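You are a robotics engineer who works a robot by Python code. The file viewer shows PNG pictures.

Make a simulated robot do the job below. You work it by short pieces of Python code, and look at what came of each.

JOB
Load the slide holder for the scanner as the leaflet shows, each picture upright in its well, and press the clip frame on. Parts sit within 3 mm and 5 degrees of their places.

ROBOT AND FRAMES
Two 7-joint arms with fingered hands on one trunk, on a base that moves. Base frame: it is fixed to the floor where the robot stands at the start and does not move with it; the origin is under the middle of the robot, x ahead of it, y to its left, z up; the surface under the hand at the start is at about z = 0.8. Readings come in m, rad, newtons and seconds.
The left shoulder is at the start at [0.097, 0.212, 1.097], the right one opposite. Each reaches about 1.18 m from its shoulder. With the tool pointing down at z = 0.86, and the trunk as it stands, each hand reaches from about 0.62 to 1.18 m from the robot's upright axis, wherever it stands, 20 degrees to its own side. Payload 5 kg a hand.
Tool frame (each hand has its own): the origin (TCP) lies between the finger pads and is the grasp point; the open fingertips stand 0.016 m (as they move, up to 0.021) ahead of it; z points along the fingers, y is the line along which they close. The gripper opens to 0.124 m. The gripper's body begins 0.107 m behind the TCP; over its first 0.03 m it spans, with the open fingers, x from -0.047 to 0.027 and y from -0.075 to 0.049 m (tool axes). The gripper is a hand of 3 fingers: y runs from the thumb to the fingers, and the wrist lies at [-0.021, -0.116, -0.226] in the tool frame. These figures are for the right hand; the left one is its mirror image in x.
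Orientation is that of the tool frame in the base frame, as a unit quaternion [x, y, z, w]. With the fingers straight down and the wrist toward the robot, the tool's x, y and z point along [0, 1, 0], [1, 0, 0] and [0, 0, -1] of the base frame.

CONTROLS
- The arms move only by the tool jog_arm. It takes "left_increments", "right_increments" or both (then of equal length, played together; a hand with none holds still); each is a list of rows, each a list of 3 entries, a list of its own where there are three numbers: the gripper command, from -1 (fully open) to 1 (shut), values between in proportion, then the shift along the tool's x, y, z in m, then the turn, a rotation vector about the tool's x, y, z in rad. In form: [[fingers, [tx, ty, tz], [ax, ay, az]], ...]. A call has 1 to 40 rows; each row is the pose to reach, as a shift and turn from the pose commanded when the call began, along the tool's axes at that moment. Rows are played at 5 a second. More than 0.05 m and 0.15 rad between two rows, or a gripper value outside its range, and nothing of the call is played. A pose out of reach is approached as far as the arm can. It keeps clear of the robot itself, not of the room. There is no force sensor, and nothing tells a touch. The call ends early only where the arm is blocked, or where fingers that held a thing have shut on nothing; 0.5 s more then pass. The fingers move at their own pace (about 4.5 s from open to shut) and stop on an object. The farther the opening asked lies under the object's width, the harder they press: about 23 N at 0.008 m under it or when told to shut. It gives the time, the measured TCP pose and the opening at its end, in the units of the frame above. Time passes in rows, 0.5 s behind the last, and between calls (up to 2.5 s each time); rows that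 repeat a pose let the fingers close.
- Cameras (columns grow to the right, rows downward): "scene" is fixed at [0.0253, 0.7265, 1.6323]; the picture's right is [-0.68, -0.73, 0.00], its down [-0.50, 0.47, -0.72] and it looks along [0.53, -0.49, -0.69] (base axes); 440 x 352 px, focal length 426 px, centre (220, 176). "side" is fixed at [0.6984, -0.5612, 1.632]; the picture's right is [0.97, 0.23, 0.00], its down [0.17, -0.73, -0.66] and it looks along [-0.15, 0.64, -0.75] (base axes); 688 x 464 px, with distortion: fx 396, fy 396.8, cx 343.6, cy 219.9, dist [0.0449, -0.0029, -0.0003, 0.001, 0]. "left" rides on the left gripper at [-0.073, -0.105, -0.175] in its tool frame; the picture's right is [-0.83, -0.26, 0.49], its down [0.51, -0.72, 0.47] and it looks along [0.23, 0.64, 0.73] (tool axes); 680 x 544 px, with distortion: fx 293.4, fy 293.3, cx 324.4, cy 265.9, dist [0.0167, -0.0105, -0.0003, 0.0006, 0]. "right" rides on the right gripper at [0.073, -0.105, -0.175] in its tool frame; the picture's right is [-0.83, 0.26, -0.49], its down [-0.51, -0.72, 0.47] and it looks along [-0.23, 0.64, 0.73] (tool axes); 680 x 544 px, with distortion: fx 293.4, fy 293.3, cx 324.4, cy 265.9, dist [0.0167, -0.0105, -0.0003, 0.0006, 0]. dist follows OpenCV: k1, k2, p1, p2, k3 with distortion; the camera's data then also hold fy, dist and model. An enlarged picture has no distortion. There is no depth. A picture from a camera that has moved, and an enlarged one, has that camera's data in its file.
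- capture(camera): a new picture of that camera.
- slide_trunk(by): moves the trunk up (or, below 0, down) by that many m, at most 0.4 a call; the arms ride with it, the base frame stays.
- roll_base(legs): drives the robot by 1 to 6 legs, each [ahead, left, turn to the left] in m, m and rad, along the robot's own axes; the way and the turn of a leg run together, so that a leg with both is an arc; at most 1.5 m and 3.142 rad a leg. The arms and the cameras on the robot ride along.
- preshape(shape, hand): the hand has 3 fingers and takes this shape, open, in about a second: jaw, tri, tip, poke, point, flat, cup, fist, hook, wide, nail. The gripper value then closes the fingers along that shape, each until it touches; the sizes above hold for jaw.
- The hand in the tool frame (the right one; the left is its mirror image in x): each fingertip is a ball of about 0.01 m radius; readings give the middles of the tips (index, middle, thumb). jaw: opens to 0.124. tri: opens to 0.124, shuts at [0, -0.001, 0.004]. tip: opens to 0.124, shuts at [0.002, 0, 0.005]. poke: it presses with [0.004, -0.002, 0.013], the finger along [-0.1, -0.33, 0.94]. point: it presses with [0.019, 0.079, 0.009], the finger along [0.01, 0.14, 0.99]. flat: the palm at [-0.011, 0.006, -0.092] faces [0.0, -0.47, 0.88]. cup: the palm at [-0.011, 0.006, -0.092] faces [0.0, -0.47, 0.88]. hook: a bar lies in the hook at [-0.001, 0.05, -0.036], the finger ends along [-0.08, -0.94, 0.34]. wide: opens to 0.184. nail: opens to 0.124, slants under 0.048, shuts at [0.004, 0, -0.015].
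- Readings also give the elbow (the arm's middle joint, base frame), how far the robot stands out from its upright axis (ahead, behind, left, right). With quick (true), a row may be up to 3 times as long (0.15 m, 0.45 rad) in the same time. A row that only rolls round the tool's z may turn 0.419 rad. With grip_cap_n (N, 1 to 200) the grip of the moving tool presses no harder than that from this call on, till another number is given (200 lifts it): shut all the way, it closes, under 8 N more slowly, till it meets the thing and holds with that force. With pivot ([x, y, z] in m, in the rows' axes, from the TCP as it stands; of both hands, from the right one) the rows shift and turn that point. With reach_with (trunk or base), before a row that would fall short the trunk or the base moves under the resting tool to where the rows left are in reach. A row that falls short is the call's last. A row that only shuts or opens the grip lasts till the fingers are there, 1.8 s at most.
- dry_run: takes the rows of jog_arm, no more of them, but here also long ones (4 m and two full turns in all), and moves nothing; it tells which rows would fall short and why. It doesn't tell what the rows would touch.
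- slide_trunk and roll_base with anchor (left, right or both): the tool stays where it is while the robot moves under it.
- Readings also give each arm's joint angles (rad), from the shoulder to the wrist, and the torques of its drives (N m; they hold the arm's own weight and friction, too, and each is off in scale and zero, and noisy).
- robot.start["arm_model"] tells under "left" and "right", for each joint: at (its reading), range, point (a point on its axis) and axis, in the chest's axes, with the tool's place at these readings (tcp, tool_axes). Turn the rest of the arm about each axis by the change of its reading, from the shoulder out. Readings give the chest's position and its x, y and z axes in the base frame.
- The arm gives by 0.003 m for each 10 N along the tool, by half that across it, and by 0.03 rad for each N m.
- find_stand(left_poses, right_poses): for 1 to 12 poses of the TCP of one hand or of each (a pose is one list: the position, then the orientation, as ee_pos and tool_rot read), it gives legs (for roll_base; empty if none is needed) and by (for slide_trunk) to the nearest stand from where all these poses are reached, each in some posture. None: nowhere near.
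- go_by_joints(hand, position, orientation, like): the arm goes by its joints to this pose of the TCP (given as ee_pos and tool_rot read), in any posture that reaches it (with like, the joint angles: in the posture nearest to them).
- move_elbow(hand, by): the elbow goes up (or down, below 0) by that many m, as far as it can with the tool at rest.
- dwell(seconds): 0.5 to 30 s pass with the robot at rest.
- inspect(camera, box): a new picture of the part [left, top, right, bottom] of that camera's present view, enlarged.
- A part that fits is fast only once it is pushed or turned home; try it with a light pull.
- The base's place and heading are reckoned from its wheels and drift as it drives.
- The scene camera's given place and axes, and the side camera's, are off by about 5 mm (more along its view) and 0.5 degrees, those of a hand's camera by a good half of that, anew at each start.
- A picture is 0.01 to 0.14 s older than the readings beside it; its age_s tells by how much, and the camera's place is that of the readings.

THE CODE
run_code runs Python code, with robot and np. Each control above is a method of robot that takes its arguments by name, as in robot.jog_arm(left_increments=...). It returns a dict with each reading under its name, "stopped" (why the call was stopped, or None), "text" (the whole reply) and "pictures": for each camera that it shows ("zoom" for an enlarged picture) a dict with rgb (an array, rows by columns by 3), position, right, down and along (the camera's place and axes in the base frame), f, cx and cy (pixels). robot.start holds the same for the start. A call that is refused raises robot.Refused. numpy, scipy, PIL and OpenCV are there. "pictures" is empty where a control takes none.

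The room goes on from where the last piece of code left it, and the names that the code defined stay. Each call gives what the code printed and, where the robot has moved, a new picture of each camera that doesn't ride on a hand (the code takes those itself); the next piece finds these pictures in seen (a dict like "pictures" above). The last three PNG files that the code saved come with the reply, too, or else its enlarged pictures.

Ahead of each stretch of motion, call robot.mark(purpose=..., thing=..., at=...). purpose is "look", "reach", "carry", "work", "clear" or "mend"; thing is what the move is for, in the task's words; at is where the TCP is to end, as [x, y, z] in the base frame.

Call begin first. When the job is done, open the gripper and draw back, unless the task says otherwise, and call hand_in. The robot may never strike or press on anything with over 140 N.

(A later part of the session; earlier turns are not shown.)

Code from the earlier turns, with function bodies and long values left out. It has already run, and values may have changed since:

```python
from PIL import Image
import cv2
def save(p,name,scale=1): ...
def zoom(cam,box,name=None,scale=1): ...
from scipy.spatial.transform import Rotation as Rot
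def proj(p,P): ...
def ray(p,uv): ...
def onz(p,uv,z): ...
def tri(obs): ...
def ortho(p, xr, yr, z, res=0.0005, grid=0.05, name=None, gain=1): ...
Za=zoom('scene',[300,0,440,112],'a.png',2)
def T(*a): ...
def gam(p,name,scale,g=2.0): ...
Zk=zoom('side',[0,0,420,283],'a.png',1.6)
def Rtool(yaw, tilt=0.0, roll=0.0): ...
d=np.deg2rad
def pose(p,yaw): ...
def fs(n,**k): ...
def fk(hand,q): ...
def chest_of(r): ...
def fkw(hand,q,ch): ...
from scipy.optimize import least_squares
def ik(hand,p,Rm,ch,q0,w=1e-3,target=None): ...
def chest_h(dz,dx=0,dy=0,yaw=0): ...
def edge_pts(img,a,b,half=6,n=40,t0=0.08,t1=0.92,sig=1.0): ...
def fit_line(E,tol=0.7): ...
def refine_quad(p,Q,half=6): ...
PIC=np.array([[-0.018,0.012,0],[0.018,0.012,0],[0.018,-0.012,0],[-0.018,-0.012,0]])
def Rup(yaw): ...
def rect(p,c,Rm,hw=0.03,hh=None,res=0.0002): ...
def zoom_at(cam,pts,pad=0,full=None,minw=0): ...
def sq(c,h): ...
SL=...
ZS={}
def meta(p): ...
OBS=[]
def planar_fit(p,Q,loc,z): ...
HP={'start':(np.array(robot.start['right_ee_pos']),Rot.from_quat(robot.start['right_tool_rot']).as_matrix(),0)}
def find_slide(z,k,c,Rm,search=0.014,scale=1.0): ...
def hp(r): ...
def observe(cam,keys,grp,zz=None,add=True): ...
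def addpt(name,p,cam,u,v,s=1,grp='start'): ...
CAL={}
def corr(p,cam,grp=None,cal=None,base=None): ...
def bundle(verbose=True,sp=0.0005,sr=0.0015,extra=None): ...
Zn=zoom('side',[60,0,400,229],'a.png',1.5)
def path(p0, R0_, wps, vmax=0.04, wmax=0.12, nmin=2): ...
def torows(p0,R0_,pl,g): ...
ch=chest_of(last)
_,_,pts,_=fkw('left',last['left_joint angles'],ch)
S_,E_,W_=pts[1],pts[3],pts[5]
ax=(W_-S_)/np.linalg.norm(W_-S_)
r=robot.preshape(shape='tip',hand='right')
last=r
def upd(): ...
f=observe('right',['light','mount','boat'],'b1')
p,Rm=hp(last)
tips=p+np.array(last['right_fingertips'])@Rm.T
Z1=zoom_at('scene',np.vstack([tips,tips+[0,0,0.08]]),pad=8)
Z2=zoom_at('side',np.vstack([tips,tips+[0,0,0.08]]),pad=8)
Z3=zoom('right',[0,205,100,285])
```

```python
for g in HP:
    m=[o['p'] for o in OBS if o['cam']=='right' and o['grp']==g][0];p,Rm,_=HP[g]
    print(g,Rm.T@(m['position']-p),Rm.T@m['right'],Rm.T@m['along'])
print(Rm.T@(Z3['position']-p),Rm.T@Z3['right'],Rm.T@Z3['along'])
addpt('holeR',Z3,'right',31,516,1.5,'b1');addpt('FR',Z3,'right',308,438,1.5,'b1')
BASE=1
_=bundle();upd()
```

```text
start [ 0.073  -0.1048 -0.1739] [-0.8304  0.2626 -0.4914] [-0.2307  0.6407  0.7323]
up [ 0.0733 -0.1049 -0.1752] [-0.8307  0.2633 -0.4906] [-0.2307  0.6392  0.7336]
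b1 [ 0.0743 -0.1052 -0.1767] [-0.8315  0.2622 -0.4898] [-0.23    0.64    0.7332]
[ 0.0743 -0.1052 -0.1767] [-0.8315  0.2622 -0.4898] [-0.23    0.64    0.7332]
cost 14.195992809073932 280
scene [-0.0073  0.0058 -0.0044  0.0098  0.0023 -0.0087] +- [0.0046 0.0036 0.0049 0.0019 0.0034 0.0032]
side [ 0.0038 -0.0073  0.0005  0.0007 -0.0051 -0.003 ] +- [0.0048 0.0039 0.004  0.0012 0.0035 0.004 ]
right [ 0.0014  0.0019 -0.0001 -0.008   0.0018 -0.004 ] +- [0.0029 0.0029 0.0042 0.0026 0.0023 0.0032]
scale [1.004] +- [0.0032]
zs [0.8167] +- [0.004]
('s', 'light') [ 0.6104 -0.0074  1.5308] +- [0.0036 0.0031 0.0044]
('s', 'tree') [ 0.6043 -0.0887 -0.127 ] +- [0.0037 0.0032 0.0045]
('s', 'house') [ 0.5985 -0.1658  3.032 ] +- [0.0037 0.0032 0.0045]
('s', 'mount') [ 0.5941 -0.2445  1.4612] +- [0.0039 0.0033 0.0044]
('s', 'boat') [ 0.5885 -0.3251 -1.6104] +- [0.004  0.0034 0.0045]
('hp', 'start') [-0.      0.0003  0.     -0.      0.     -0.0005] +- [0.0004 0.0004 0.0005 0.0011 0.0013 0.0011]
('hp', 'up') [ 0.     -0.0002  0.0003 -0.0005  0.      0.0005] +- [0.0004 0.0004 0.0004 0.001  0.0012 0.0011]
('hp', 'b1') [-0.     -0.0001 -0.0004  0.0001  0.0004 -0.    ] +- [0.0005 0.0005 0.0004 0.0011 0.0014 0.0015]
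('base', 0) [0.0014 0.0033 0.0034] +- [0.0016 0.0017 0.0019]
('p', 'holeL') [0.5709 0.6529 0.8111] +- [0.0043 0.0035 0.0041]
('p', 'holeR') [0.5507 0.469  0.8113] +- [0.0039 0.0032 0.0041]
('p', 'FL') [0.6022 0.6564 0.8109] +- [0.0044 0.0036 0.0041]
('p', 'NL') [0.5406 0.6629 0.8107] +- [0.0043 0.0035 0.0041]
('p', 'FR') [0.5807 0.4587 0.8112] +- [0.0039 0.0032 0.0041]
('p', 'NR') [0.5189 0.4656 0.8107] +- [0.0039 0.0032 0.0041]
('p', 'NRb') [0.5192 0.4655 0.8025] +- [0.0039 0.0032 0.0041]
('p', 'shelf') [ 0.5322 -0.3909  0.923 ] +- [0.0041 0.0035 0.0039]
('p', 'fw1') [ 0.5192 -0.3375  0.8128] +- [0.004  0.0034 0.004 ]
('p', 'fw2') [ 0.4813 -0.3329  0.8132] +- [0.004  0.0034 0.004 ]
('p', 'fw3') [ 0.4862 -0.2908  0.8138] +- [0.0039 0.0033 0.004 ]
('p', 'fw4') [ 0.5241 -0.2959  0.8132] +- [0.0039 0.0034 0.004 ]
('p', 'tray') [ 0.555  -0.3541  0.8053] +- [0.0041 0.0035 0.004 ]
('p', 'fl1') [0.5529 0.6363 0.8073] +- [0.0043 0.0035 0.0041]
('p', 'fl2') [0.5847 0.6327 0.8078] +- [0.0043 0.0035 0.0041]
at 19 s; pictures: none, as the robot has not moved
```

```python
TM=np.array([0.073,-0.105,-0.175])
ms=[]
for g in HP:
    m=[o['p'] for o in OBS if o['cam']=='right' and o['grp']==g][0];ms.append(HP[g][1].T@np.stack([m['right'],m['down'],m['along']],1))
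RM=Rot.from_matrix(np.array(ms)).mean().as_matrix();print(RM.T)
def pose_from_cam(m):
    Rt=Rot.from_matrix(np.stack([m['right'],m['down'],m['along']],1)@RM.T);return np.array(m['position'])-Rt.apply(TM),Rt
def now(): return pose_from_cam(robot.capture(camera='right')['pictures']['right'])
def yaw_tilt(Rr):
    M=Rr.as_matrix();yw=np.arctan2(M[1,1],M[0,1]);return np.round(np.rad2deg(yw),2),np.round(np.rad2deg((Rtool(yw).inv()*Rr).as_rotvec()[:2]),2)
CMD=list(now());print(CMD[0],yaw_tilt(CMD[1]))
LOG=[]
def play(pl,g,dry=True,**kw):
    global last
    rows=torows(CMD[0],CMD[1],pl,g)
    if dry:
        t=robot.dry_run(right_increments=rows)['text']
        if 'every row is in reach' not in t: print(t); raise RuntimeError('not in reach')
    r=robot.jog_arm(right_increments=rows,**kw);last=r
    CMD[0],CMD[1]=np.array(pl[-1][0],float),pl[-1][1]
    p,Rr=now();LOG.append((CMD[0].copy(),CMD[1],p,Rr,r))
    print('rows',len(rows),'stopped',r['stopped'],'t',r['time_s'])
    print(' cmd',CMD[0],yaw_tilt(CMD[1]),'\n cam',p,yaw_tilt(Rr),'\n read',r['right_ee_pos'],'w',r['right_width'],r['right_fingertips'])
    print(' q',r['right_joint angles'],'tq',r['right_joint torques'],'elbow',r['right_elbow'],'L elbow',r['left_elbow'],'chest',r['chest position'])
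    if r['stopped']: print(r['text'])
    return r
def go(wps,g,vmax=0.04,wmax=0.12,nmin=2,**kw): return play(path(CMD[0],CMD[1],wps,vmax,wmax,nmin),g,**kw)
s=SL['boat'];Rb=Rtool(s[3])
robot.mark(purpose='reach',thing='sailboat slide',at=[float(s[0]),float(s[1]),0.82])
r=go([((0.575,-0.20,1.0),Rtool(d(-65))),((s[0],s[1]+0.008,0.885),Rb)],0.03)
HP['h1']=(now()[0],now()[1].as_matrix(),1)
f=observe('right',['mount','boat'],'h1');save(f,'a.png',1.5)
Z1=zoom_at('scene',[CMD[0]+[0,0,-0.08],CMD[0]+[0,0,0.12]],pad=8);save(Z1,'b.png',2)
Z2=zoom_at('side',np.vstack([sq(CMD[0],0.08),[CMD[0]+[0,0,0.1]]]),pad=8);save(Z2,'c.png',1.5)
```

```text
[[-0.8309  0.2627 -0.4906]
 [-0.5065 -0.7221  0.4712]
 [-0.2305  0.64    0.733 ]]
[0.5498 0.09   1.1938] (np.float64(8.73), array([-0.09, -0.03]))
rows 17 stopped None t 25.0
 cmd [ 0.5885 -0.3171  0.885 ] (np.float64(-92.27), array([0., 0.])) 
 cam [ 0.5877 -0.3164  0.8834] (np.float64(-92.17), array([ 0.14, -0.07])) 
 read [0.5877, -0.3166, 0.8819] w 0.0591 [[-0.0007, 0.0394, 0.0044], [-0.0132, -0.0038, -0.057], [0.0004, -0.0406, 0.0038]]
 q [0.953, 1.386, -0.876, 1.89, 0.827, -1.754, 2.244] tq [18.14, 30.95, 11.4, 2.27, -0.97, -0.79, 0.45] elbow [0.202, -0.424, 1.2152] L elbow [-0.2719, 0.6419, 0.9469] chest [0.0, 0.2292, 1.3047]
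right mount [ 0.5926 -0.2445  0.8167] 83.87 1.0094 0.02 [40, 39, 40, 39] 0.99 True
right boat [ 0.5871 -0.326   0.8167] 267.79 1.013 0.07 [40, 39, 40, 39] 0.8 False
at 25 s; pictures: scene, side, a.png, b.png, c.png
```

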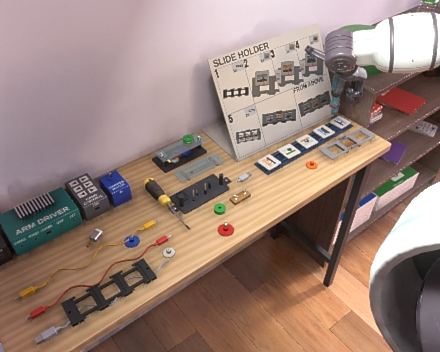

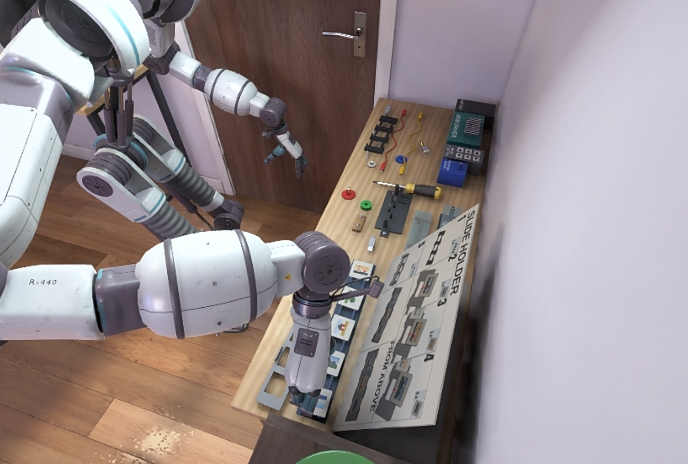

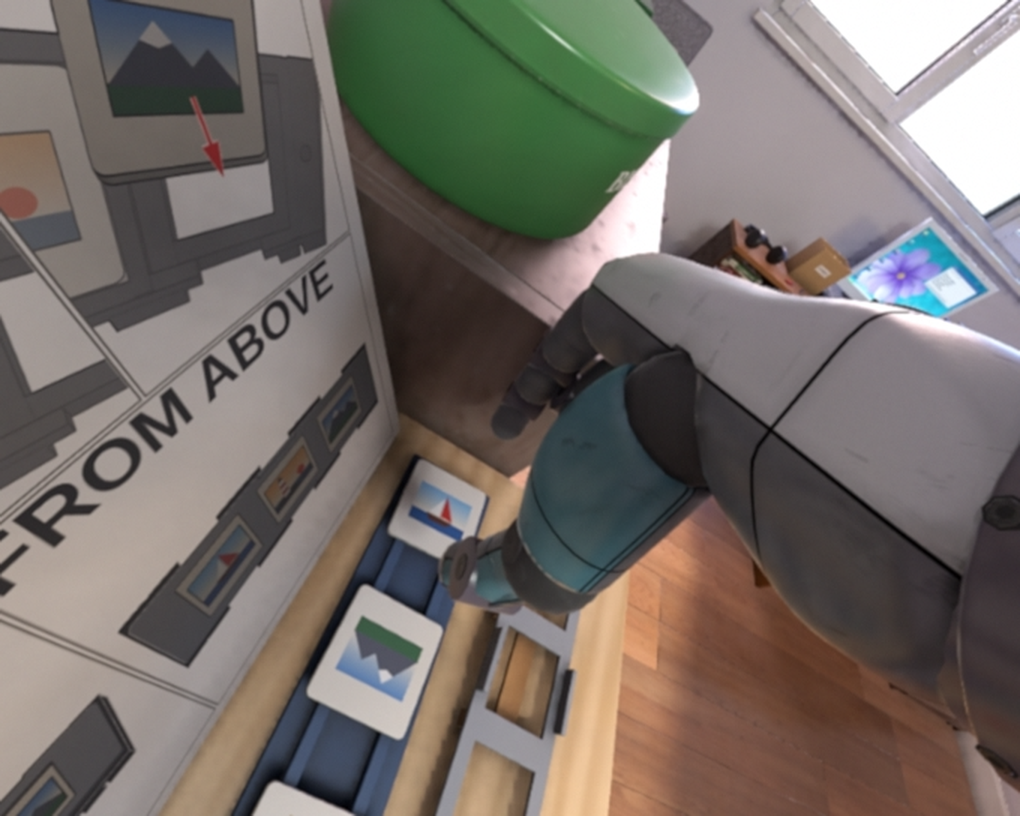

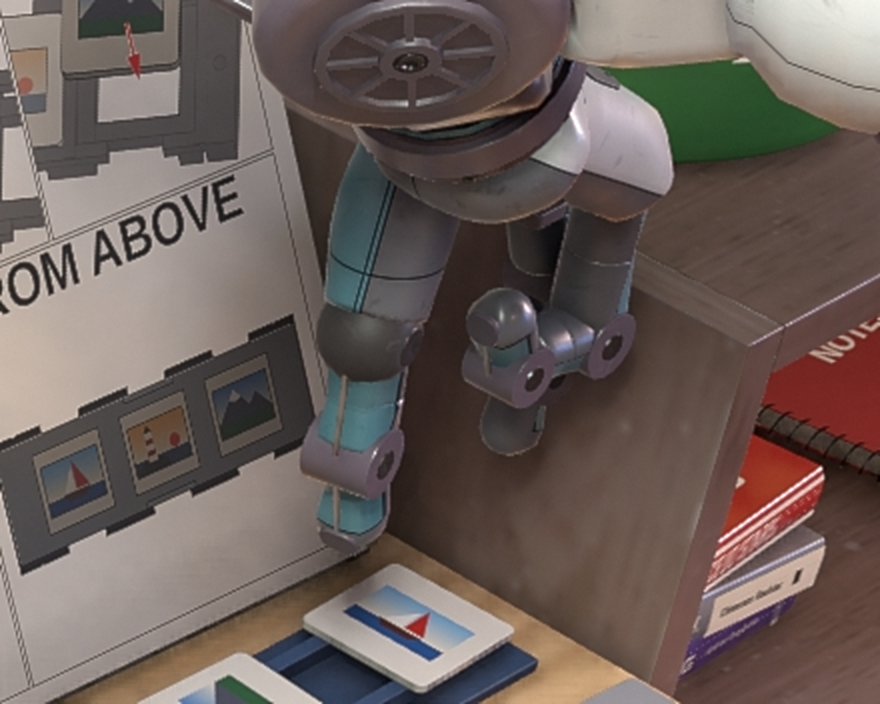

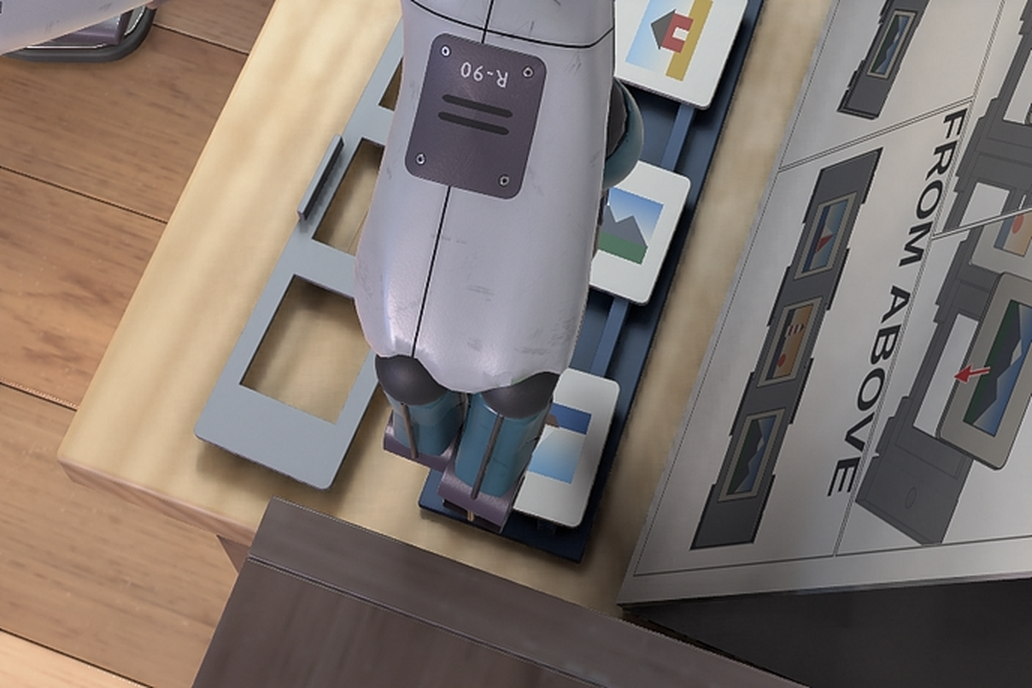

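```python
c2=corr(Z2,'side')
for uv in [(470,522),(502,532),(273,497),(600,612)]: print(onz(c2,np.array(uv)/1.5,0.923))
def observe(cam,keys,grp,zz=None,add=True):
    rr=robot.capture(camera=cam);full=rr['pictures'][cam]
    if cam=='right' and add: pp,RR=pose_from_cam(full);HP[grp]=(pp,RR.as_matrix(),1)
    for k in keys:
        s=SL[k];c=np.array(s[:3])
        try:
            z=zoom_at(cam,sq(c,0.033),full=corr(full,cam));ZS[cam,k]=z;zc=corr(z,cam)
            Q,fr,mx,_=find_slide(zc,k,c,Rup(s[3]),search=0.006)
        except Exception as e: print(cam,k,'fail',repr(e)[:60]); continue
        c2,yw,sc,e=planar_fit(zc,Q,PIC,c[2]); ok=mx>0.6 and min(fr)>=25 and e<0.0003
        print(cam,k,c2,np.rad2deg(yw).round(2),round(sc,4),round(e*1000,2),fr,round(mx,2),ok)
        if ok and add: OBS.append(dict(p=meta(z),cam=cam,grp=grp,obj=k,loc=PIC,uv=Q))
    return full
f=observe('right',['boat'],'h1')
_=bundle();upd()
def overlay_tips(z,cam,name,scale=1.5,rad=(0.010,0.011),g=1.8,pr=None):
    p,Rr=pr or now();zc=corr(z,cam)
    im=(255*(z['rgb']/255.)**(1/g)).astype(np.uint8);im=cv2.resize(im,None,fx=scale,fy=scale,interpolation=cv2.INTER_CUBIC)
    for t,rr in zip((last['right_fingertips'][0],last['right_fingertips'][2]),rad):
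        X=p+Rr.apply(t);v=X-zc['position'];v/=np.linalg.norm(v);a=np.cross(v,[0,0,1]);a/=np.linalg.norm(a);b=np.cross(v,a)
        for th in np.linspace(0,2*np.pi,40):
            uv=(proj(zc,X+rr*(np.cos(th)*a+np.sin(th)*b))+0.5)*scale-0.5;cv2.circle(im,tuple(int(round(x)) for x in uv),1,(0,255,0),-1)
    Image.fromarray(im).save(name)
p,Rr=now()
Zt=zoom_at('right',p+Rr.apply([[0.015,0.055,0.02],[-0.02,0.055,-0.02],[0.015,-0.055,0.02],[-0.02,-0.055,-0.02]]))
overlay_tips(Zt,'right','a.png')
Zu=zoom_at('scene',p+Rr.apply([[0.015,0.055,0.02],[-0.02,0.055,-0.02],[0.015,-0.055,0.02],[-0.02,-0.055,-0.02]]),pad=3)
overlay_tips(Zu,'scene','b.png',2)
```

```text
[ 0.592  -0.3834  0.923 ]
[ 0.6021 -0.3838  0.923 ]
[ 0.5324 -0.3907  0.923 ]
[ 0.6361 -0.3977  0.923 ]
right boat [ 0.5836 -0.3228  0.8167] 267.83 1.0113 0.03 [40, 37, 40, 39] 0.8 True
cost 17.31799430761872 302
scene [-0.0071  0.0055 -0.0026  0.0097  0.0023 -0.0088] +- [0.0039 0.0033 0.0037 0.0019 0.0032 0.0031]
side [ 0.0028 -0.0109  0.0051  0.0007 -0.0052 -0.0031] +- [0.0031 0.0027 0.0029 0.0012 0.0034 0.0037]
right [-0.0002  0.001  -0.0012 -0.0086  0.0016 -0.0036] +- [0.0018 0.0017 0.0028 0.0024 0.0022 0.0031]
scale [0.9989] +- [0.0022]
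zs [0.8197] +- [0.0036]
('s', 'light') [ 0.6084 -0.0048  1.5309] +- [0.0009 0.001  0.0042]
('s', 'tree') [ 0.6024 -0.0857 -0.1269] +- [0.0007 0.001  0.0042]
('s', 'house') [ 0.5966 -0.1624  3.0321] +- [0.0007 0.001  0.0043]
('s', 'mount') [ 0.5921 -0.2407  1.4616] +- [0.0008 0.001  0.0042]
('s', 'boat') [ 0.5866 -0.3209 -1.6102] +- [0.001  0.001  0.0042]
('hp', 'start') [-0.0001  0.0002  0.0008  0.0001 -0.0001 -0.0004] +- [0.0004 0.0004 0.0004 0.001  0.0013 0.0011]
('hp', 'up') [ 0.0001 -0.0002  0.0002 -0.0007 -0.      0.0004] +- [0.0004 0.0004 0.0004 0.001  0.0012 0.0011]
('hp', 'b1') [-0.     -0.0001 -0.0005 -0.0001  0.0004  0.0007] +- [0.0005 0.0005 0.0004 0.001  0.0013 0.0011]
('hp', 'h1') [ 0.     -0.     -0.0004  0.0002 -0.0001 -0.0008] +- [0.0005 0.0005 0.0005 0.0014 0.0014 0.0011]
('base', 0) [0.0008 0.0042 0.0041] +- [0.0014 0.0013 0.0016]
('p', 'holeL') [0.569  0.6523 0.8141] +- [0.0033 0.002  0.0037]
('p', 'holeR') [0.5489 0.4692 0.8144] +- [0.0026 0.0015 0.0036]
('p', 'FL') [0.6002 0.6557 0.8139] +- [0.0033 0.002  0.0037]
('p', 'NL') [0.5388 0.6622 0.8137] +- [0.0033 0.002  0.0037]
('p', 'FR') [0.5788 0.459  0.8142] +- [0.0025 0.0016 0.0036]
('p', 'NR') [0.5173 0.4659 0.8137] +- [0.0025 0.0015 0.0037]
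('p', 'NRb') [0.5176 0.4658 0.8055] +- [0.0025 0.0015 0.0037]
('p', 'shelf') [ 0.5306 -0.3864  0.9254] +- [0.0013 0.001  0.0036]
('p', 'fw1') [ 0.5177 -0.3333  0.8157] +- [0.0011 0.0009 0.0036]
('p', 'fw2') [ 0.4799 -0.3287  0.8162] +- [0.0011 0.0009 0.0036]
('p', 'fw3') [ 0.4849 -0.2868  0.8168] +- [0.001  0.0008 0.0036]
('p', 'fw4') [ 0.5226 -0.2919  0.8162] +- [0.001  0.0009 0.0036]
('p', 'tray') [ 0.5533 -0.3498  0.8083] +- [0.0012 0.001  0.0036]
('p', 'fl1') [0.5511 0.6357 0.8104] +- [0.0032 0.0019 0.0037]
('p', 'fl2') [0.5828 0.6321 0.8108] +- [0.0032 0.002  0.0037]
at 25 s; pictures: a.png, b.png
```

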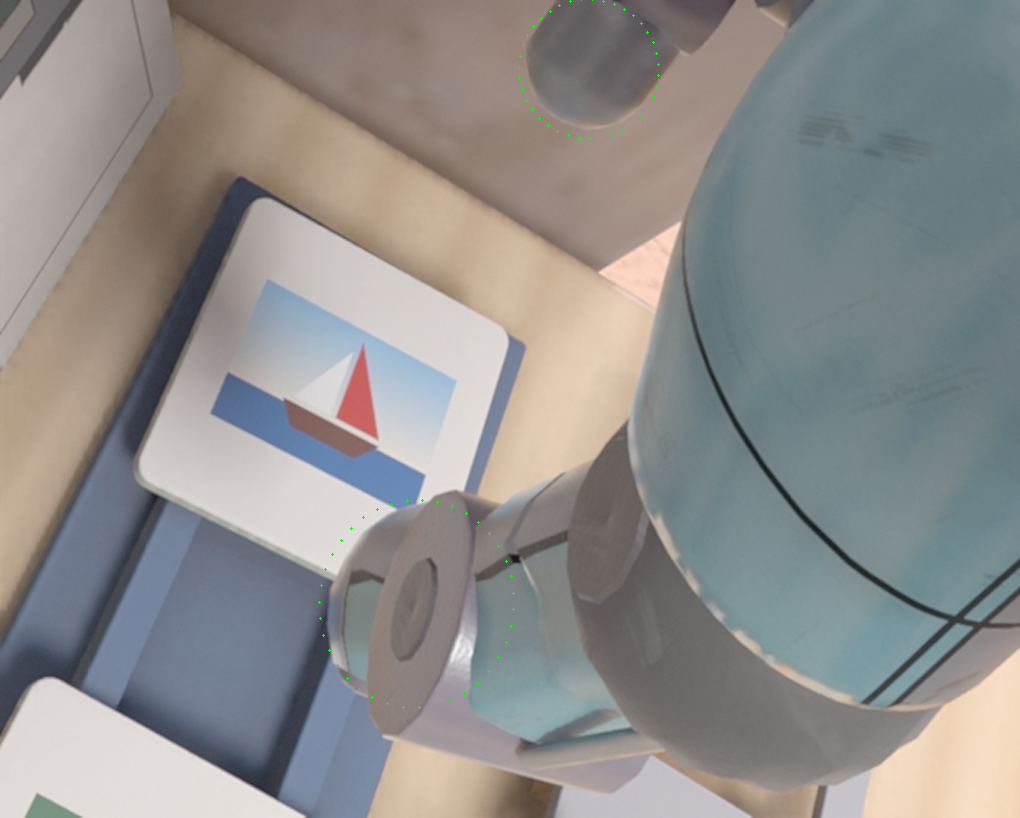

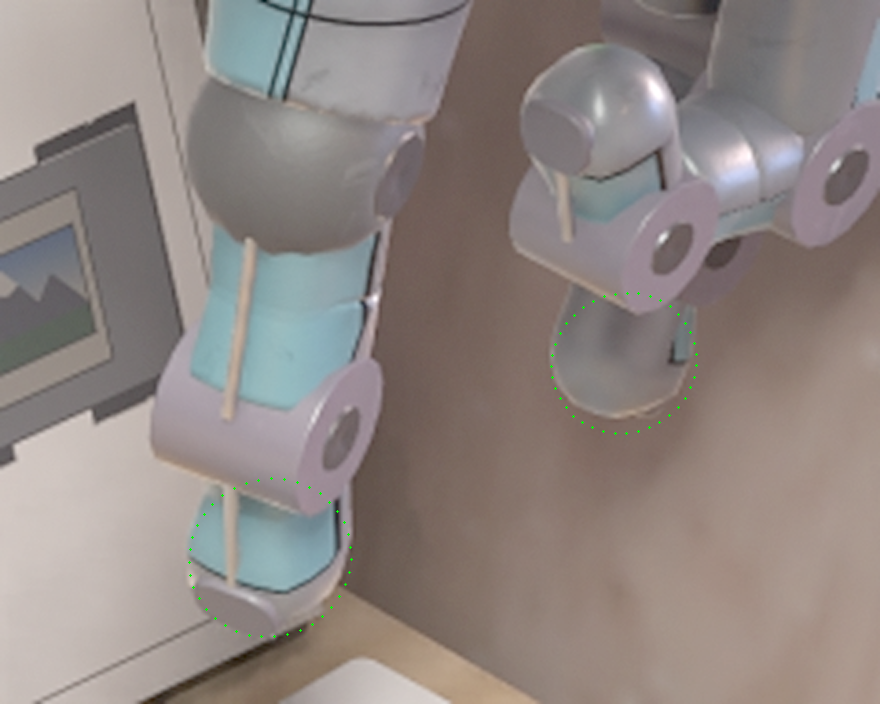

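```python
WT=np.array([-0.0213,-0.1158,-0.2256])
def ax6(q): _,Rm,_,ax=fk('right',q); return Rm.T@ax[5]
p,Rr=now();a6=ax6(last['right_joint angles']);print(Rr.apply(a6))
tiles=[];HZ={}
for cam in ('scene','side'):
    full=robot.capture(camera=cam)['pictures'][cam];W=p+Rr.apply(WT);sg=np.sign((full['position']-W)@Rr.apply(a6))
    z=zoom_at(cam,sq(W+sg*0.035*Rr.apply(a6),0.035),full=corr(full,cam));HZ[cam]=(z,sg);print(cam,sg)
hubs=[(Za,'scene','start',robot.start['right_joint angles'],(686/2,235/2)),(Zk,'side','start',robot.start['right_joint angles'],(586/1.6,578/1.6)),(Zn,'side','up',[1.33, 0.892, -0.49, 2.388, 1.04, -1.962, 0.984],(354/1.5,252/1.5))]
for z,cam,g,q,uv in hubs:
    M=np.array([[8,0,160-8*uv[0]],[0,8,160-8*uv[1]]],float);t=cv2.warpAffine(z['rgb'],M,(320,320),flags=cv2.INTER_CUBIC);t=(255*(t/255.)**0.6).astype(np.uint8);cv2.drawMarker(t,(160,160),(0,255,0),cv2.MARKER_CROSS,10);tiles.append(t)
Image.fromarray(np.hstack(tiles)).save('a.png');gam(HZ['scene'][0],'b.png',2);gam(HZ['side'][0],'c.png',1.5)
```

```text
[ 0.5999 -0.6488  0.4681]
scene -1.0
side 1.0
at 25 s; pictures: a.png, b.png, c.png
```

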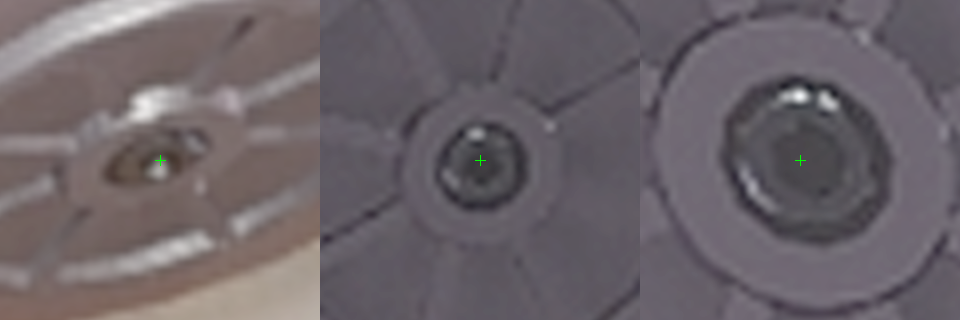

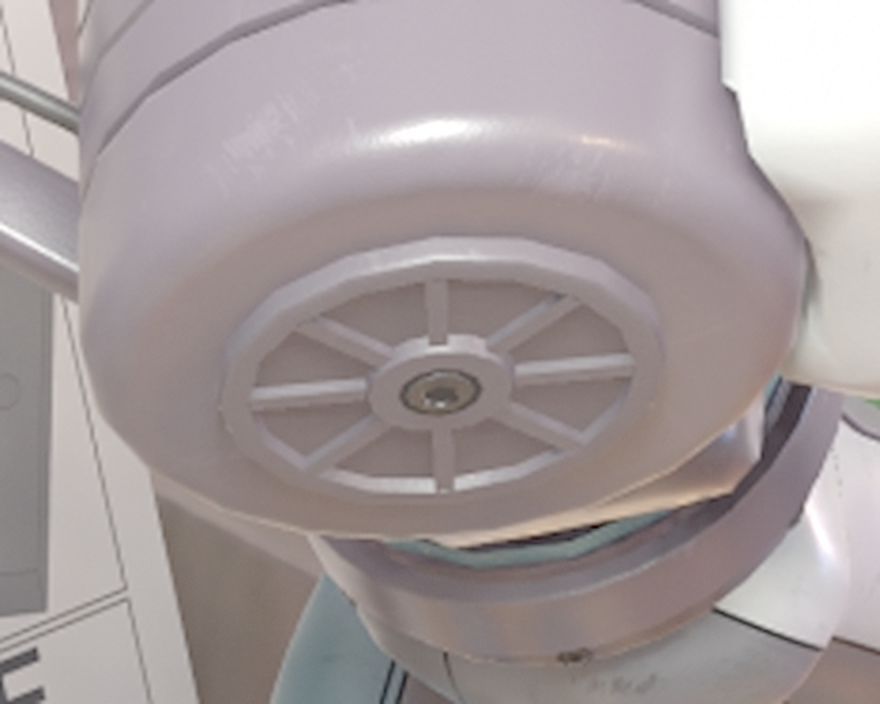

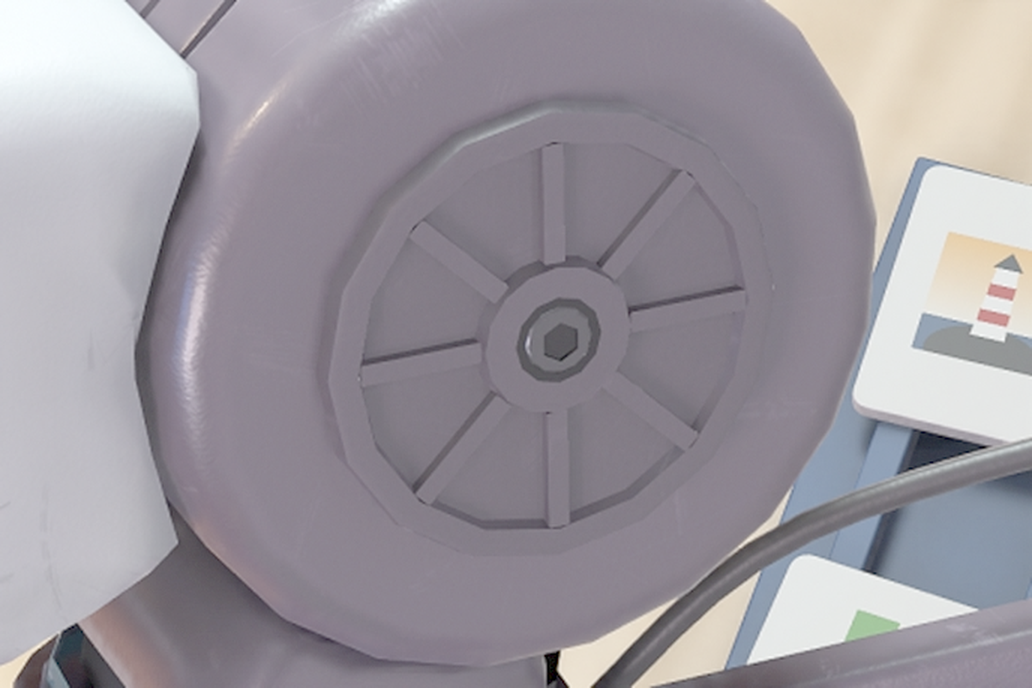

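```python
for g in list(HP):
    m=[o['p'] for o in OBS if o['cam']=='right' and o['grp']==g][0];pp,RR=pose_from_cam(m);HP[g]=(pp,RR.as_matrix(),HP[g][2])
HUB=[]
for (z,cam,g,q,uv),o,sg in zip(hubs,[(155,157),(482,166),(807,160)],(-1,1,1)):
    HUB.append((meta(z),cam,g,sg,ax6(q),np.array(uv)+(np.array(o)-160)/8))
HUB.append((meta(HZ['scene'][0]),'scene','h1',-1,a6,(np.array([441,391])+0.5)/2-0.5))
HUB.append((meta(HZ['side'][0]),'side','h1',1,a6,(np.array([559,340])+0.5)/1.5-0.5))
def tool2w(g,loc,c):
    t,Rm,b=HP[g];e=c['hp',g];X=t+e[:3]+Rot.from_rotvec(e[3:]).apply(Rm@loc)
    if b!=BASE: e=c['base',b];X=Rot.from_rotvec([0,0,e[2]]).apply(X)+[e[0],e[1],0]
    return X
def exf(c,rep=False):
    res=[]
    for m,cam,g,sg,a,uv in HUB:
        X=tool2w(g,WT+(sg*c['hub'][0]+c['hub'][1])*a,c);p=corr(m,cam,g,c);dist=(X-p['position'])@p['along'];e=(proj(p,X)-uv)/p['f']*dist
        if rep: print(cam,g,e)
        res.append(e/0.0003)
    return np.concatenate(res)
EX=({'hub':(np.array([0.045,0]),np.array([0.02,0.001]))},exf)
_=bundle(extra=EX);exf(CAL,True);upd()
overlay_tips(Zt,'right','a.png');overlay_tips(Zu,'scene','b.png',2)
```

```text
cost 321.81108219967587 314
scene [-0.0057  0.0052 -0.0013  0.0079  0.0016 -0.0131] +- [0.0033 0.0024 0.0026 0.0017 0.0027 0.0027]
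side [-0.0407 -0.0187  0.0105 -0.0099  0.0339 -0.042 ] +- [0.0029 0.0009 0.0014 0.0012 0.0033 0.0032]
right [-0.0009  0.0017 -0.0009 -0.0081 -0.001  -0.0068] +- [0.0008 0.0008 0.0007 0.002  0.0022 0.0028]
scale [0.9978] +- [0.0021]
zs [0.8185] +- [0.0013]
('s', 'light') [ 0.6077 -0.0043  1.5352] +- [0.0008 0.0008 0.0037]
('s', 'tree') [ 0.602  -0.0851 -0.1223] +- [0.0006 0.0007 0.0037]
('s', 'house') [ 0.5965 -0.1619  3.037 ] +- [0.0006 0.0007 0.0037]
('s', 'mount') [ 0.5924 -0.2402  1.4668] +- [0.0007 0.0008 0.0037]
('s', 'boat') [ 0.5872 -0.3204 -1.6046] +- [0.0009 0.0008 0.0038]
('hp', 'start') [-0.0014  0.0001  0.0008  0.0006  0.0008 -0.0003] +- [0.0009 0.0004 0.0004 0.001  0.0013 0.0011]
('hp', 'up') [ 0.0014 -0.0001  0.0004 -0.0011  0.0068  0.0002] +- [0.0009 0.0004 0.0004 0.0011 0.0026 0.0011]
('hp', 'b1') [ 0.0002 -0.0001 -0.001  -0.0007  0.0001  0.0007] +- [0.0005 0.0005 0.0005 0.0011 0.0013 0.0011]
('hp', 'h1') [-0.0001  0.     -0.0003 -0.0027 -0.0018  0.0002] +- [0.0005 0.0005 0.0005 0.0016 0.0016 0.0011]
('base', 0) [0.0033 0.0038 0.0044] +- [0.0014 0.0012 0.0016]
('p', 'holeL') [0.5661 0.652  0.8129] +- [0.003  0.0019 0.0018]
('p', 'holeR') [0.5466 0.4691 0.8128] +- [0.0023 0.0014 0.0016]
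('p', 'FL') [0.5966 0.6558 0.8139] +- [0.003  0.0019 0.0018]
('p', 'NL') [0.5364 0.6616 0.8113] +- [0.003  0.0019 0.0018]
('p', 'FR') [0.5764 0.459  0.813 ] +- [0.0023 0.0014 0.0016]
('p', 'NR') [0.516  0.4647 0.8104] +- [0.0023 0.0014 0.0017]
('p', 'NRb') [0.5165 0.4647 0.8021] +- [0.0023 0.0014 0.0017]
('p', 'shelf') [ 0.5275 -0.3872  0.9256] +- [0.0012 0.0009 0.0013]
('p', 'fw1') [ 0.5193 -0.334   0.814 ] +- [0.001  0.0008 0.0015]
('p', 'fw2') [ 0.482  -0.33    0.8141] +- [0.001  0.0008 0.0015]
('p', 'fw3') [ 0.4866 -0.2883  0.8145] +- [0.0008 0.0008 0.0015]
('p', 'fw4') [ 0.5239 -0.2927  0.8144] +- [0.0009 0.0008 0.0015]
('p', 'tray') [ 0.5548 -0.3499  0.8068] +- [0.001  0.0009 0.0015]
('p', 'fl1') [0.5487 0.6353 0.8084] +- [0.0029 0.0018 0.0018]
('p', 'fl2') [0.5798 0.6321 0.81  ] +- [0.0029 0.0019 0.0018]
hub [ 0.0378 -0.0025] +- [0.0011 0.0011]
scene start [-0.001  -0.0003]
side start [-0.0112 -0.0001]
side up [-0.0007 -0.0001]
scene h1 [0.0009 0.0003]
side h1 [0.0131 0.0009]
at 25 s; pictures: a.png, b.png
```

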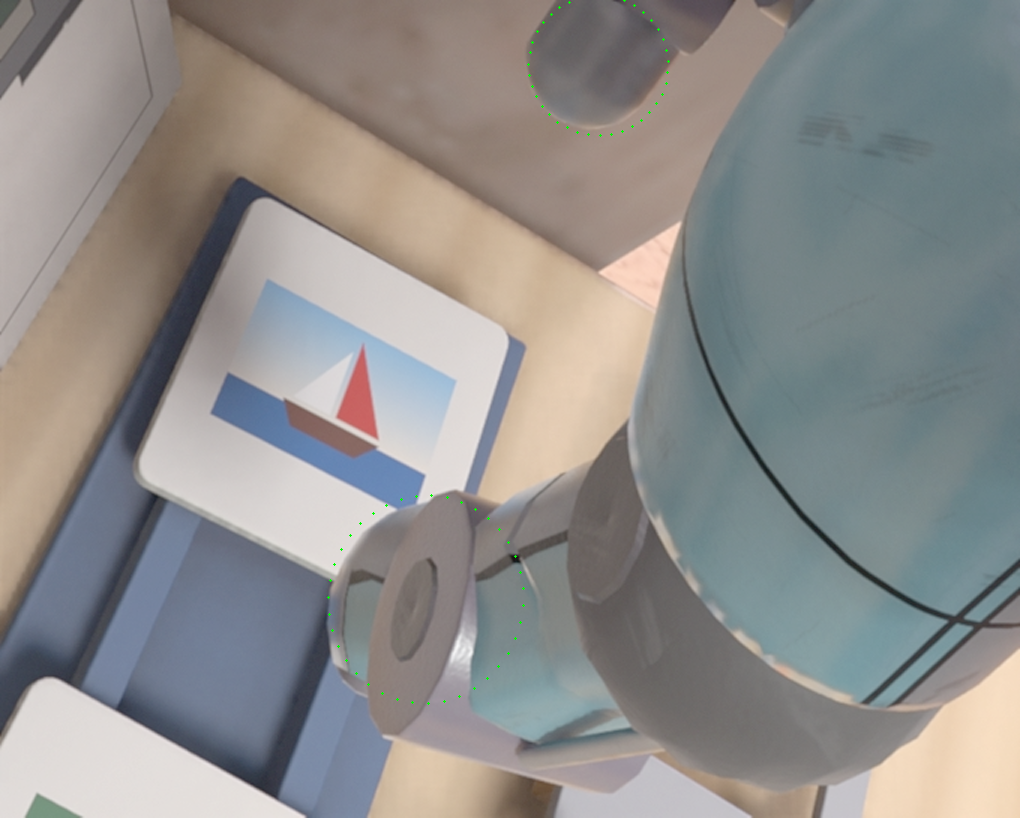

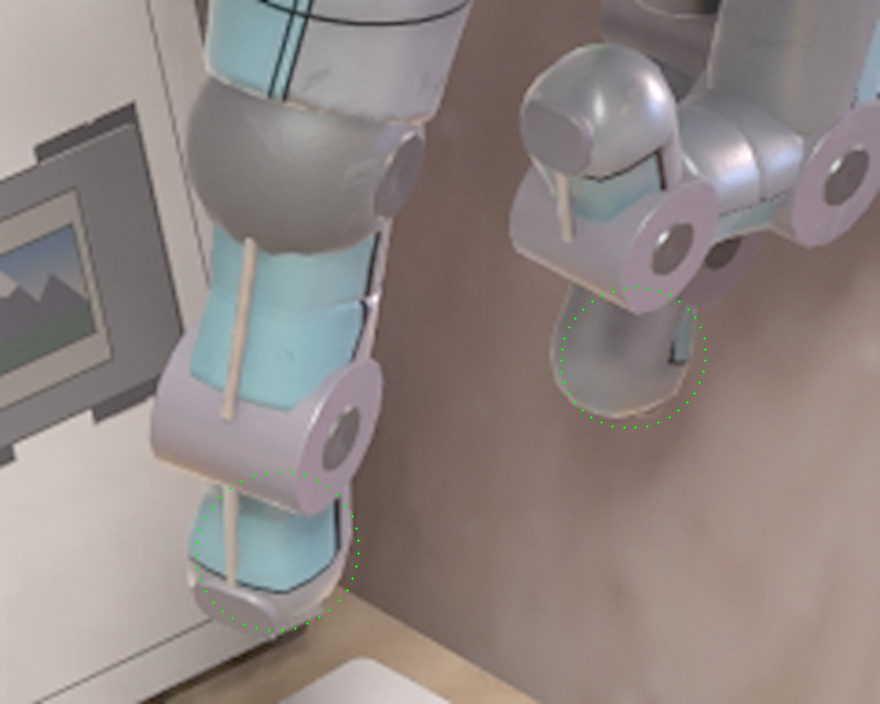

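```python
QS={'start':robot.start['right_joint angles'],'up':[1.33, 0.892, -0.49, 2.388, 1.04, -1.962, 0.984],'h1':last['right_joint angles']}
def frames(q,j):
    _,Rm,_,ax=fk('right',q);a=Rm.T@ax[5];b=Rm.T@ax[j];return np.stack([a,b,np.cross(a,b)],1)
for j in (4,6):
    FR={g:frames(q,j) for g,q in QS.items()}
    def exf(c,rep=False):
        res=[]
        for m,cam,g,sg,a,uv in HUB:
            X=tool2w(g,WT+sg*c['hub'][0]*a+FR[g]@c['hub'][1:],c);p=corr(m,cam,g,c);dist=(X-p['position'])@p['along'];e=(proj(p,X)-uv)/p['f']*dist
            if rep: print(cam,g,e)
            res.append(e/0.0003)
        return np.concatenate(res)
    EX=({'hub':(np.array([0.045,0,0,0]),np.array([0.02,0.02,0.02,0.02]))},exf)
    _=bundle(False,extra=EX);exf(CAL,True);print(j,[(k,CAL[k]) for k in ('hub','zs','side','scene','right',('s','boat'))])
```

```text
cost 315.9986718202091 316
scene start [-0.0018 -0.0002]
side start [-0.0109 -0.0002]
side up [-0.0007 -0.    ]
scene h1 [0.0037 0.0003]
side h1 [0.0097 0.0005]
4 [('hub', array([ 0.0377, -0.0063, -0.0021, -0.0035])), ('zs', array([0.8138])), ('side', array([-0.0406, -0.0165,  0.014 , -0.0107,  0.0335, -0.0425])), ('scene', array([-0.0049,  0.0109,  0.0028,  0.0098,  0.001 , -0.0125])), ('right', array([-0.0034,  0.0039,  0.0025, -0.0081, -0.0011, -0.0072])), (('s', 'boat'), array([ 0.5873, -0.3204, -1.6042]))]
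cost 316.0706466283491 316
scene start [-0.002  -0.0003]
side start [-0.0114 -0.0004]
side up [-0.0007 -0.    ]
scene h1 [0.0018 0.0005]
side h1 [0.0109 0.0006]
6 [('hub', array([ 0.0366, -0.006 ,  0.0033,  0.0007])), ('zs', array([0.815])), ('side', array([-0.0397, -0.0174,  0.0127, -0.0107,  0.0328, -0.0422])), ('scene', array([-0.0057,  0.0091,  0.0017,  0.0089,  0.0014, -0.0134])), ('right', array([-0.003 ,  0.0032,  0.0015, -0.0077, -0.001 , -0.0074])), (('s', 'boat'), array([ 0.5875, -0.3204, -1.6038]))]
at 25 s; pictures: none, as the robot has not moved
```

```python
_=bundle(False);upd()
for m,cam,g,sg,a,uv in HUB:
    p=corr(m,cam,g);W=tool2w(g,WT,CAL);aw=HP[g][1]@a;dd=ray(p,uv)
    sol=np.linalg.lstsq(np.stack([dd,-aw],1),W-p['position'],rcond=None)[0]
    print(cam,g,'W',W,'a',aw,'h',sol[1].round(4),'miss',p['position']+sol[0]*dd-W-sol[1]*aw,m['along'],m['f'],m['cx'],m['cy'],uv,proj(p,W+sg*0.04*aw))
print(fkw('right',last['right_joint angles'],chest_of(last))[2])
```

```text
cost 17.31769472151593 302
scene start W [ 0.4438 -0.2379  1.2185] a [ 0.6901 -0.5021  0.5211] h -0.0401 miss [-0.0013 -0.0009  0.0008] [ 0.5301 -0.4937 -0.6894] 1339.8 -251.4 553.1 [342.375 117.125] [339.8136 117.9576]
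side start W [ 0.4438 -0.2379  1.2185] a [ 0.6901 -0.5021  0.5211] h 0.1104 miss [0.0029 0.0117 0.0075] [-0.1524  0.6402 -0.753 ] 651.3 556.0 355.3 [406.5 362. ] [367.2849 364.6316]
side up W [ 0.4455 -0.2379  1.4174] a [ 0.6657 -0.5535  0.5006] h 0.1654 miss [ 0.003  -0.0024 -0.0066] [-0.1524  0.6402 -0.753 ] 806.2 569.7 440.2 [316.875 168.   ] [240.712  175.6525]
scene h1 W [ 0.5711 -0.2005  1.109 ] a [ 0.5999 -0.6488  0.4681] h -0.0398 miss [-0.0004 -0.0003  0.0001] [ 0.5301 -0.4937 -0.6894] 4809.4 -1139.5 1445.2 [220.25 195.25] [218.1024 196.3413]
side h1 W [ 0.5711 -0.2005  1.109 ] a [ 0.5999 -0.6488  0.4681] h 0.0402 miss [0.0008 0.0011 0.0006] [-0.1524  0.6402 -0.753 ] 3954.2 514.6 -289.3 [372.5 226.5] [365.4718 233.1259]
[[ 0.0378  0.1055  1.2974]
 [ 0.0506  0.0228  1.2974]
 [ 0.0862 -0.1145  1.2753]
 [ 0.2024 -0.4245  1.2135]
 [ 0.3331 -0.3735  1.174 ]
 [ 0.5709 -0.2025  1.1078]
 [ 0.5696 -0.2353  1.0638]]
at 25 s; pictures: none, as the robot has not moved
```

```python
HUB[1][5][0]-=40;HUB[2][5][0]-=80
def exf(c,rep=False):
    res=[]
    for m,cam,g,sg,a,uv in HUB:
        X=tool2w(g,WT+(sg*c['hub'][0]+c['hub'][1])*a,c);p=corr(m,cam,g,c);dist=(X-p['position'])@p['along'];e=(proj(p,X)-uv)/p['f']*dist
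        if rep: print(cam,g,e)
        res.append(e/0.0003)
    return np.concatenate(res)
EX=({'hub':(np.array([0.04,0]),np.array([0.02,0.0005]))},exf)
_=bundle(extra=EX);exf(CAL,True);upd()
overlay_tips(Zt,'right','a.png');overlay_tips(Zu,'scene','b.png',2)
```

```text
cost 18.819500475605683 314
scene [-0.0081  0.0079 -0.      0.01    0.0031 -0.0075] +- [0.0026 0.002  0.0022 0.0014 0.0021 0.0021]
side [ 0.0035 -0.0079  0.0074  0.0011 -0.0055 -0.0007] +- [0.0015 0.0008 0.0012 0.0009 0.002  0.0023]
right [-0.0017  0.0024  0.0017 -0.0094  0.0024 -0.0024] +- [0.0007 0.0006 0.0005 0.0017 0.0018 0.0023]
scale [0.9989] +- [0.0019]
zs [0.8161] +- [0.0012]
('s', 'light') [ 0.6087 -0.0051  1.5292] +- [0.0007 0.0006 0.0029]
('s', 'tree') [ 0.6025 -0.086  -0.1286] +- [0.0006 0.0006 0.003 ]
('s', 'house') [ 0.5966 -0.1627  3.0305] +- [0.0006 0.0005 0.003 ]
('s', 'mount') [ 0.592 -0.241  1.46 ] +- [0.0006 0.0006 0.0029]
('s', 'boat') [ 0.5863 -0.3212 -1.6118] +- [0.0008 0.0007 0.003 ]
('hp', 'start') [-0.      0.0003  0.0008 -0.     -0.0001 -0.0005] +- [0.0004 0.0004 0.0004 0.0009 0.001  0.0011]
('hp', 'up') [ 0.     -0.0003  0.0002 -0.0006 -0.0003  0.0005] +- [0.0004 0.0004 0.0004 0.001  0.0011 0.0011]
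('hp', 'b1') [-0.0001 -0.0001 -0.0005  0.      0.0004  0.0007] +- [0.0005 0.0005 0.0004 0.001  0.0013 0.0011]
('hp', 'h1') [ 0.      0.     -0.0004  0.     -0.     -0.0008] +- [0.0005 0.0005 0.0005 0.0012 0.0012 0.0011]
('base', 0) [0.0003 0.0042 0.0041] +- [0.0009 0.0011 0.0016]
('p', 'holeL') [0.5702 0.6521 0.8106] +- [0.0023 0.0017 0.0016]
('p', 'holeR') [0.5499 0.4691 0.8108] +- [0.0018 0.0013 0.0015]
('p', 'FL') [0.6014 0.6555 0.8103] +- [0.0023 0.0017 0.0016]
('p', 'NL') [0.5401 0.6621 0.8102] +- [0.0023 0.0017 0.0016]
('p', 'FR') [0.5798 0.4588 0.8106] +- [0.0018 0.0013 0.0015]
('p', 'NR') [0.5183 0.4658 0.8103] +- [0.0018 0.0013 0.0015]
('p', 'NRb') [0.5185 0.4657 0.8021] +- [0.0018 0.0013 0.0015]
('p', 'shelf') [ 0.5303 -0.3866  0.9218] +- [0.0009 0.0008 0.0012]
('p', 'fw1') [ 0.5174 -0.3334  0.8122] +- [0.0008 0.0007 0.0014]
('p', 'fw2') [ 0.4796 -0.3288  0.8127] +- [0.0008 0.0007 0.0014]
('p', 'fw3') [ 0.4846 -0.2868  0.8133] +- [0.0008 0.0007 0.0014]
('p', 'fw4') [ 0.5223 -0.292   0.8127] +- [0.0008 0.0007 0.0014]
('p', 'tray') [ 0.553  -0.35    0.8048] +- [0.0009 0.0008 0.0014]
('p', 'fl1') [0.5523 0.6356 0.8068] +- [0.0023 0.0017 0.0016]
('p', 'fl2') [0.584  0.632  0.8073] +- [0.0023 0.0017 0.0016]
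hub [0.0433 0.0001] +- [0.0007 0.0004]
scene start [0.0001 0.0001]
side start [0.0001 0.0001]
side up [ 0. -0.]
scene h1 [-0.0001 -0.0001]
side h1 [-0.0002 -0.    ]
at 25 s; pictures: a.png, b.png
```

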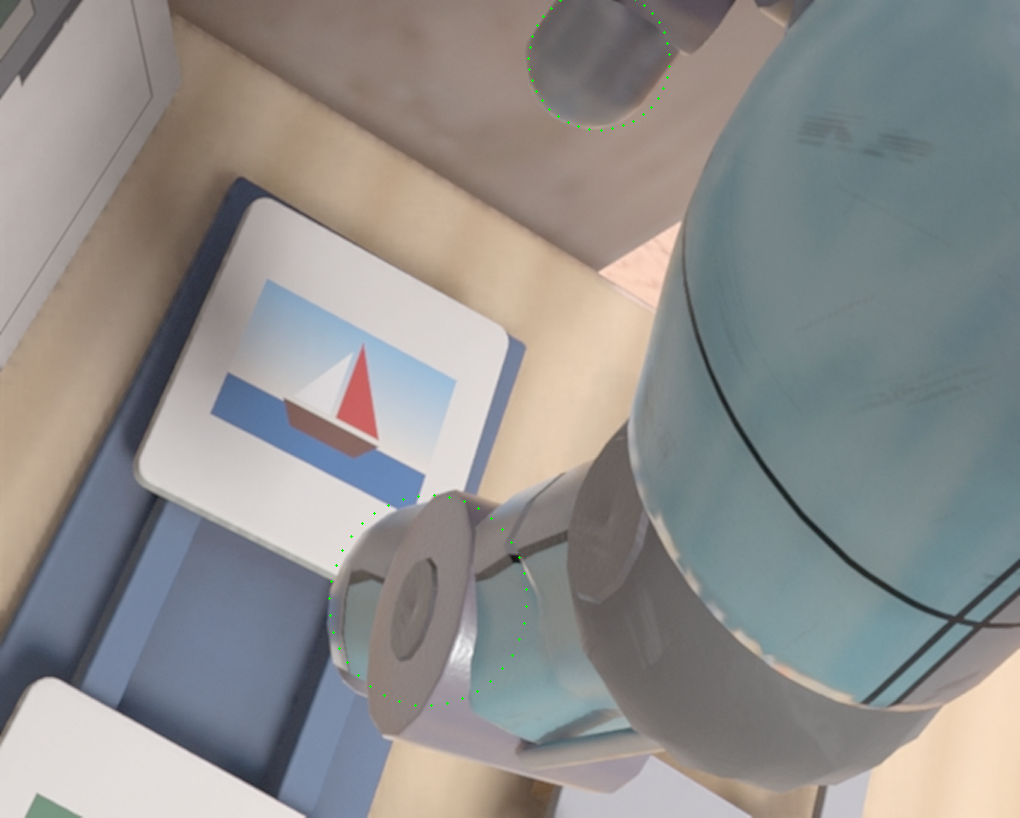

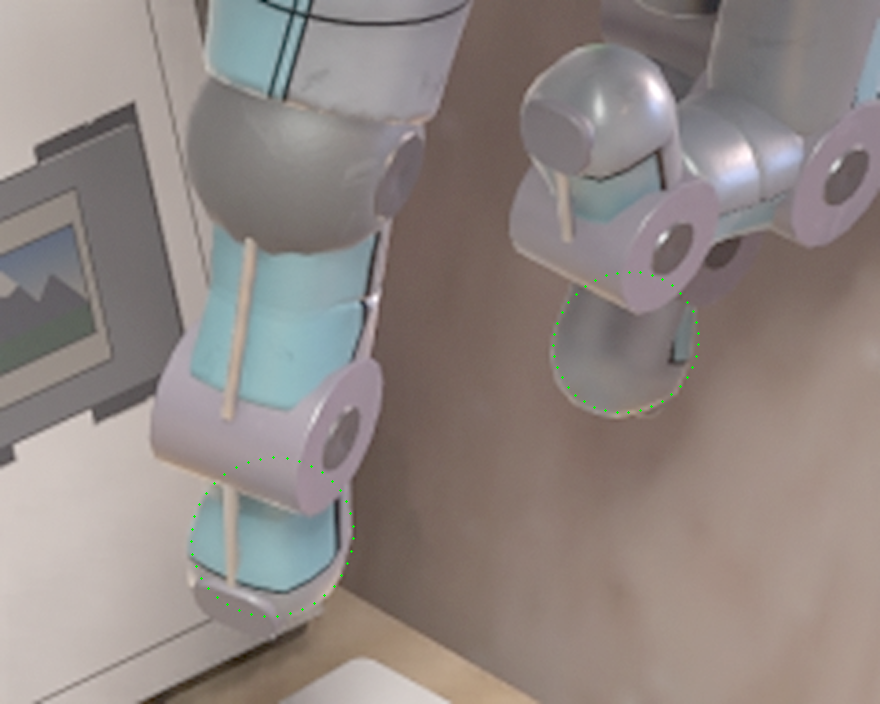

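```python
def truepose(g):
    t,Rm,_=HP[g];e=CAL['hp',g];return t+e[:3],Rot.from_rotvec(e[3:])*Rot.from_matrix(Rm)
CMD[0],CMD[1]=truepose('h1')
s=SL['boat'];Rb=Rtool(s[3]+d(0.8))
pl=path(CMD[0],CMD[1],[((s[0],s[1],0.845),Rb)],vmax=0.015)+[(np.array([s[0],s[1],z]),Rb) for z in (0.837,0.830,0.825,0.8225,0.8215)]
r=play(pl,0.03)
def pnp(p,Q,loc,c0,R0m):
    def f(x): return (proj(p,c0+x[:3]+loc@(Rot.from_rotvec(x[3:]).as_matrix()@R0m).T)-Q).ravel()
    s=least_squares(f,np.zeros(6),x_scale=0.001);return c0+s.x[:3],Rot.from_rotvec(s.x[3:]).as_matrix()@R0m,np.abs(s.fun).max()
def handzoom():
    p,Rr=now();return zoom_at('right',p+Rr.apply([[0.04,0.055,0.02],[-0.035,0.055,-0.01],[0.04,-0.055,0.02],[-0.035,-0.045,0.0]]))
def sidezoom(cam,pad=3):
    p,Rr=now();return zoom_at(cam,p+Rr.apply([[0.035,0.055,0.02],[-0.035,0.055,-0.01],[0.035,-0.055,0.02],[-0.035,-0.055,0.0]]),pad=pad)
Zt=handzoom();overlay_tips(Zt,'right','a.png');Zu=sidezoom('scene');overlay_tips(Zu,'scene','b.png',2)
f=observe('right',['boat','mount'],'g1');save(f,'c.png')
```

```text
rows 10 stopped None t 27.3
 cmd [ 0.5863 -0.3212  0.8215] (np.float64(-91.55), array([0., 0.])) 
 cam [ 0.5852 -0.3228  0.822 ] (np.float64(-91.7), array([-0.01, -0.05])) 
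 read [0.5848, -0.3224, 0.8208] w 0.0591 [[-0.0007, 0.0394, 0.0044], [-0.0132, -0.0038, -0.057], [0.0004, -0.0406, 0.0038]]
 q [0.888, 1.344, -0.906, 1.829, 0.764, -1.67, 2.264] tq [17.56, 32.07, 11.36, 2.83, -0.96, -0.87, 0.29] elbow [0.2039, -0.419, 1.1907] L elbow [-0.2719, 0.6419, 0.9469] chest [0.0002, 0.2294, 1.3046]
right boat [ 0.5865 -0.3217  0.8161] 267.58 0.9957 0.05 [40, 40, 40, 40] 0.71 True
right mount [ 0.5923 -0.2417  0.8161] 83.58 0.9951 0.03 [40, 38, 40, 39] 0.99 True
at 27 s; pictures: scene, side, a.png, b.png, c.png
```

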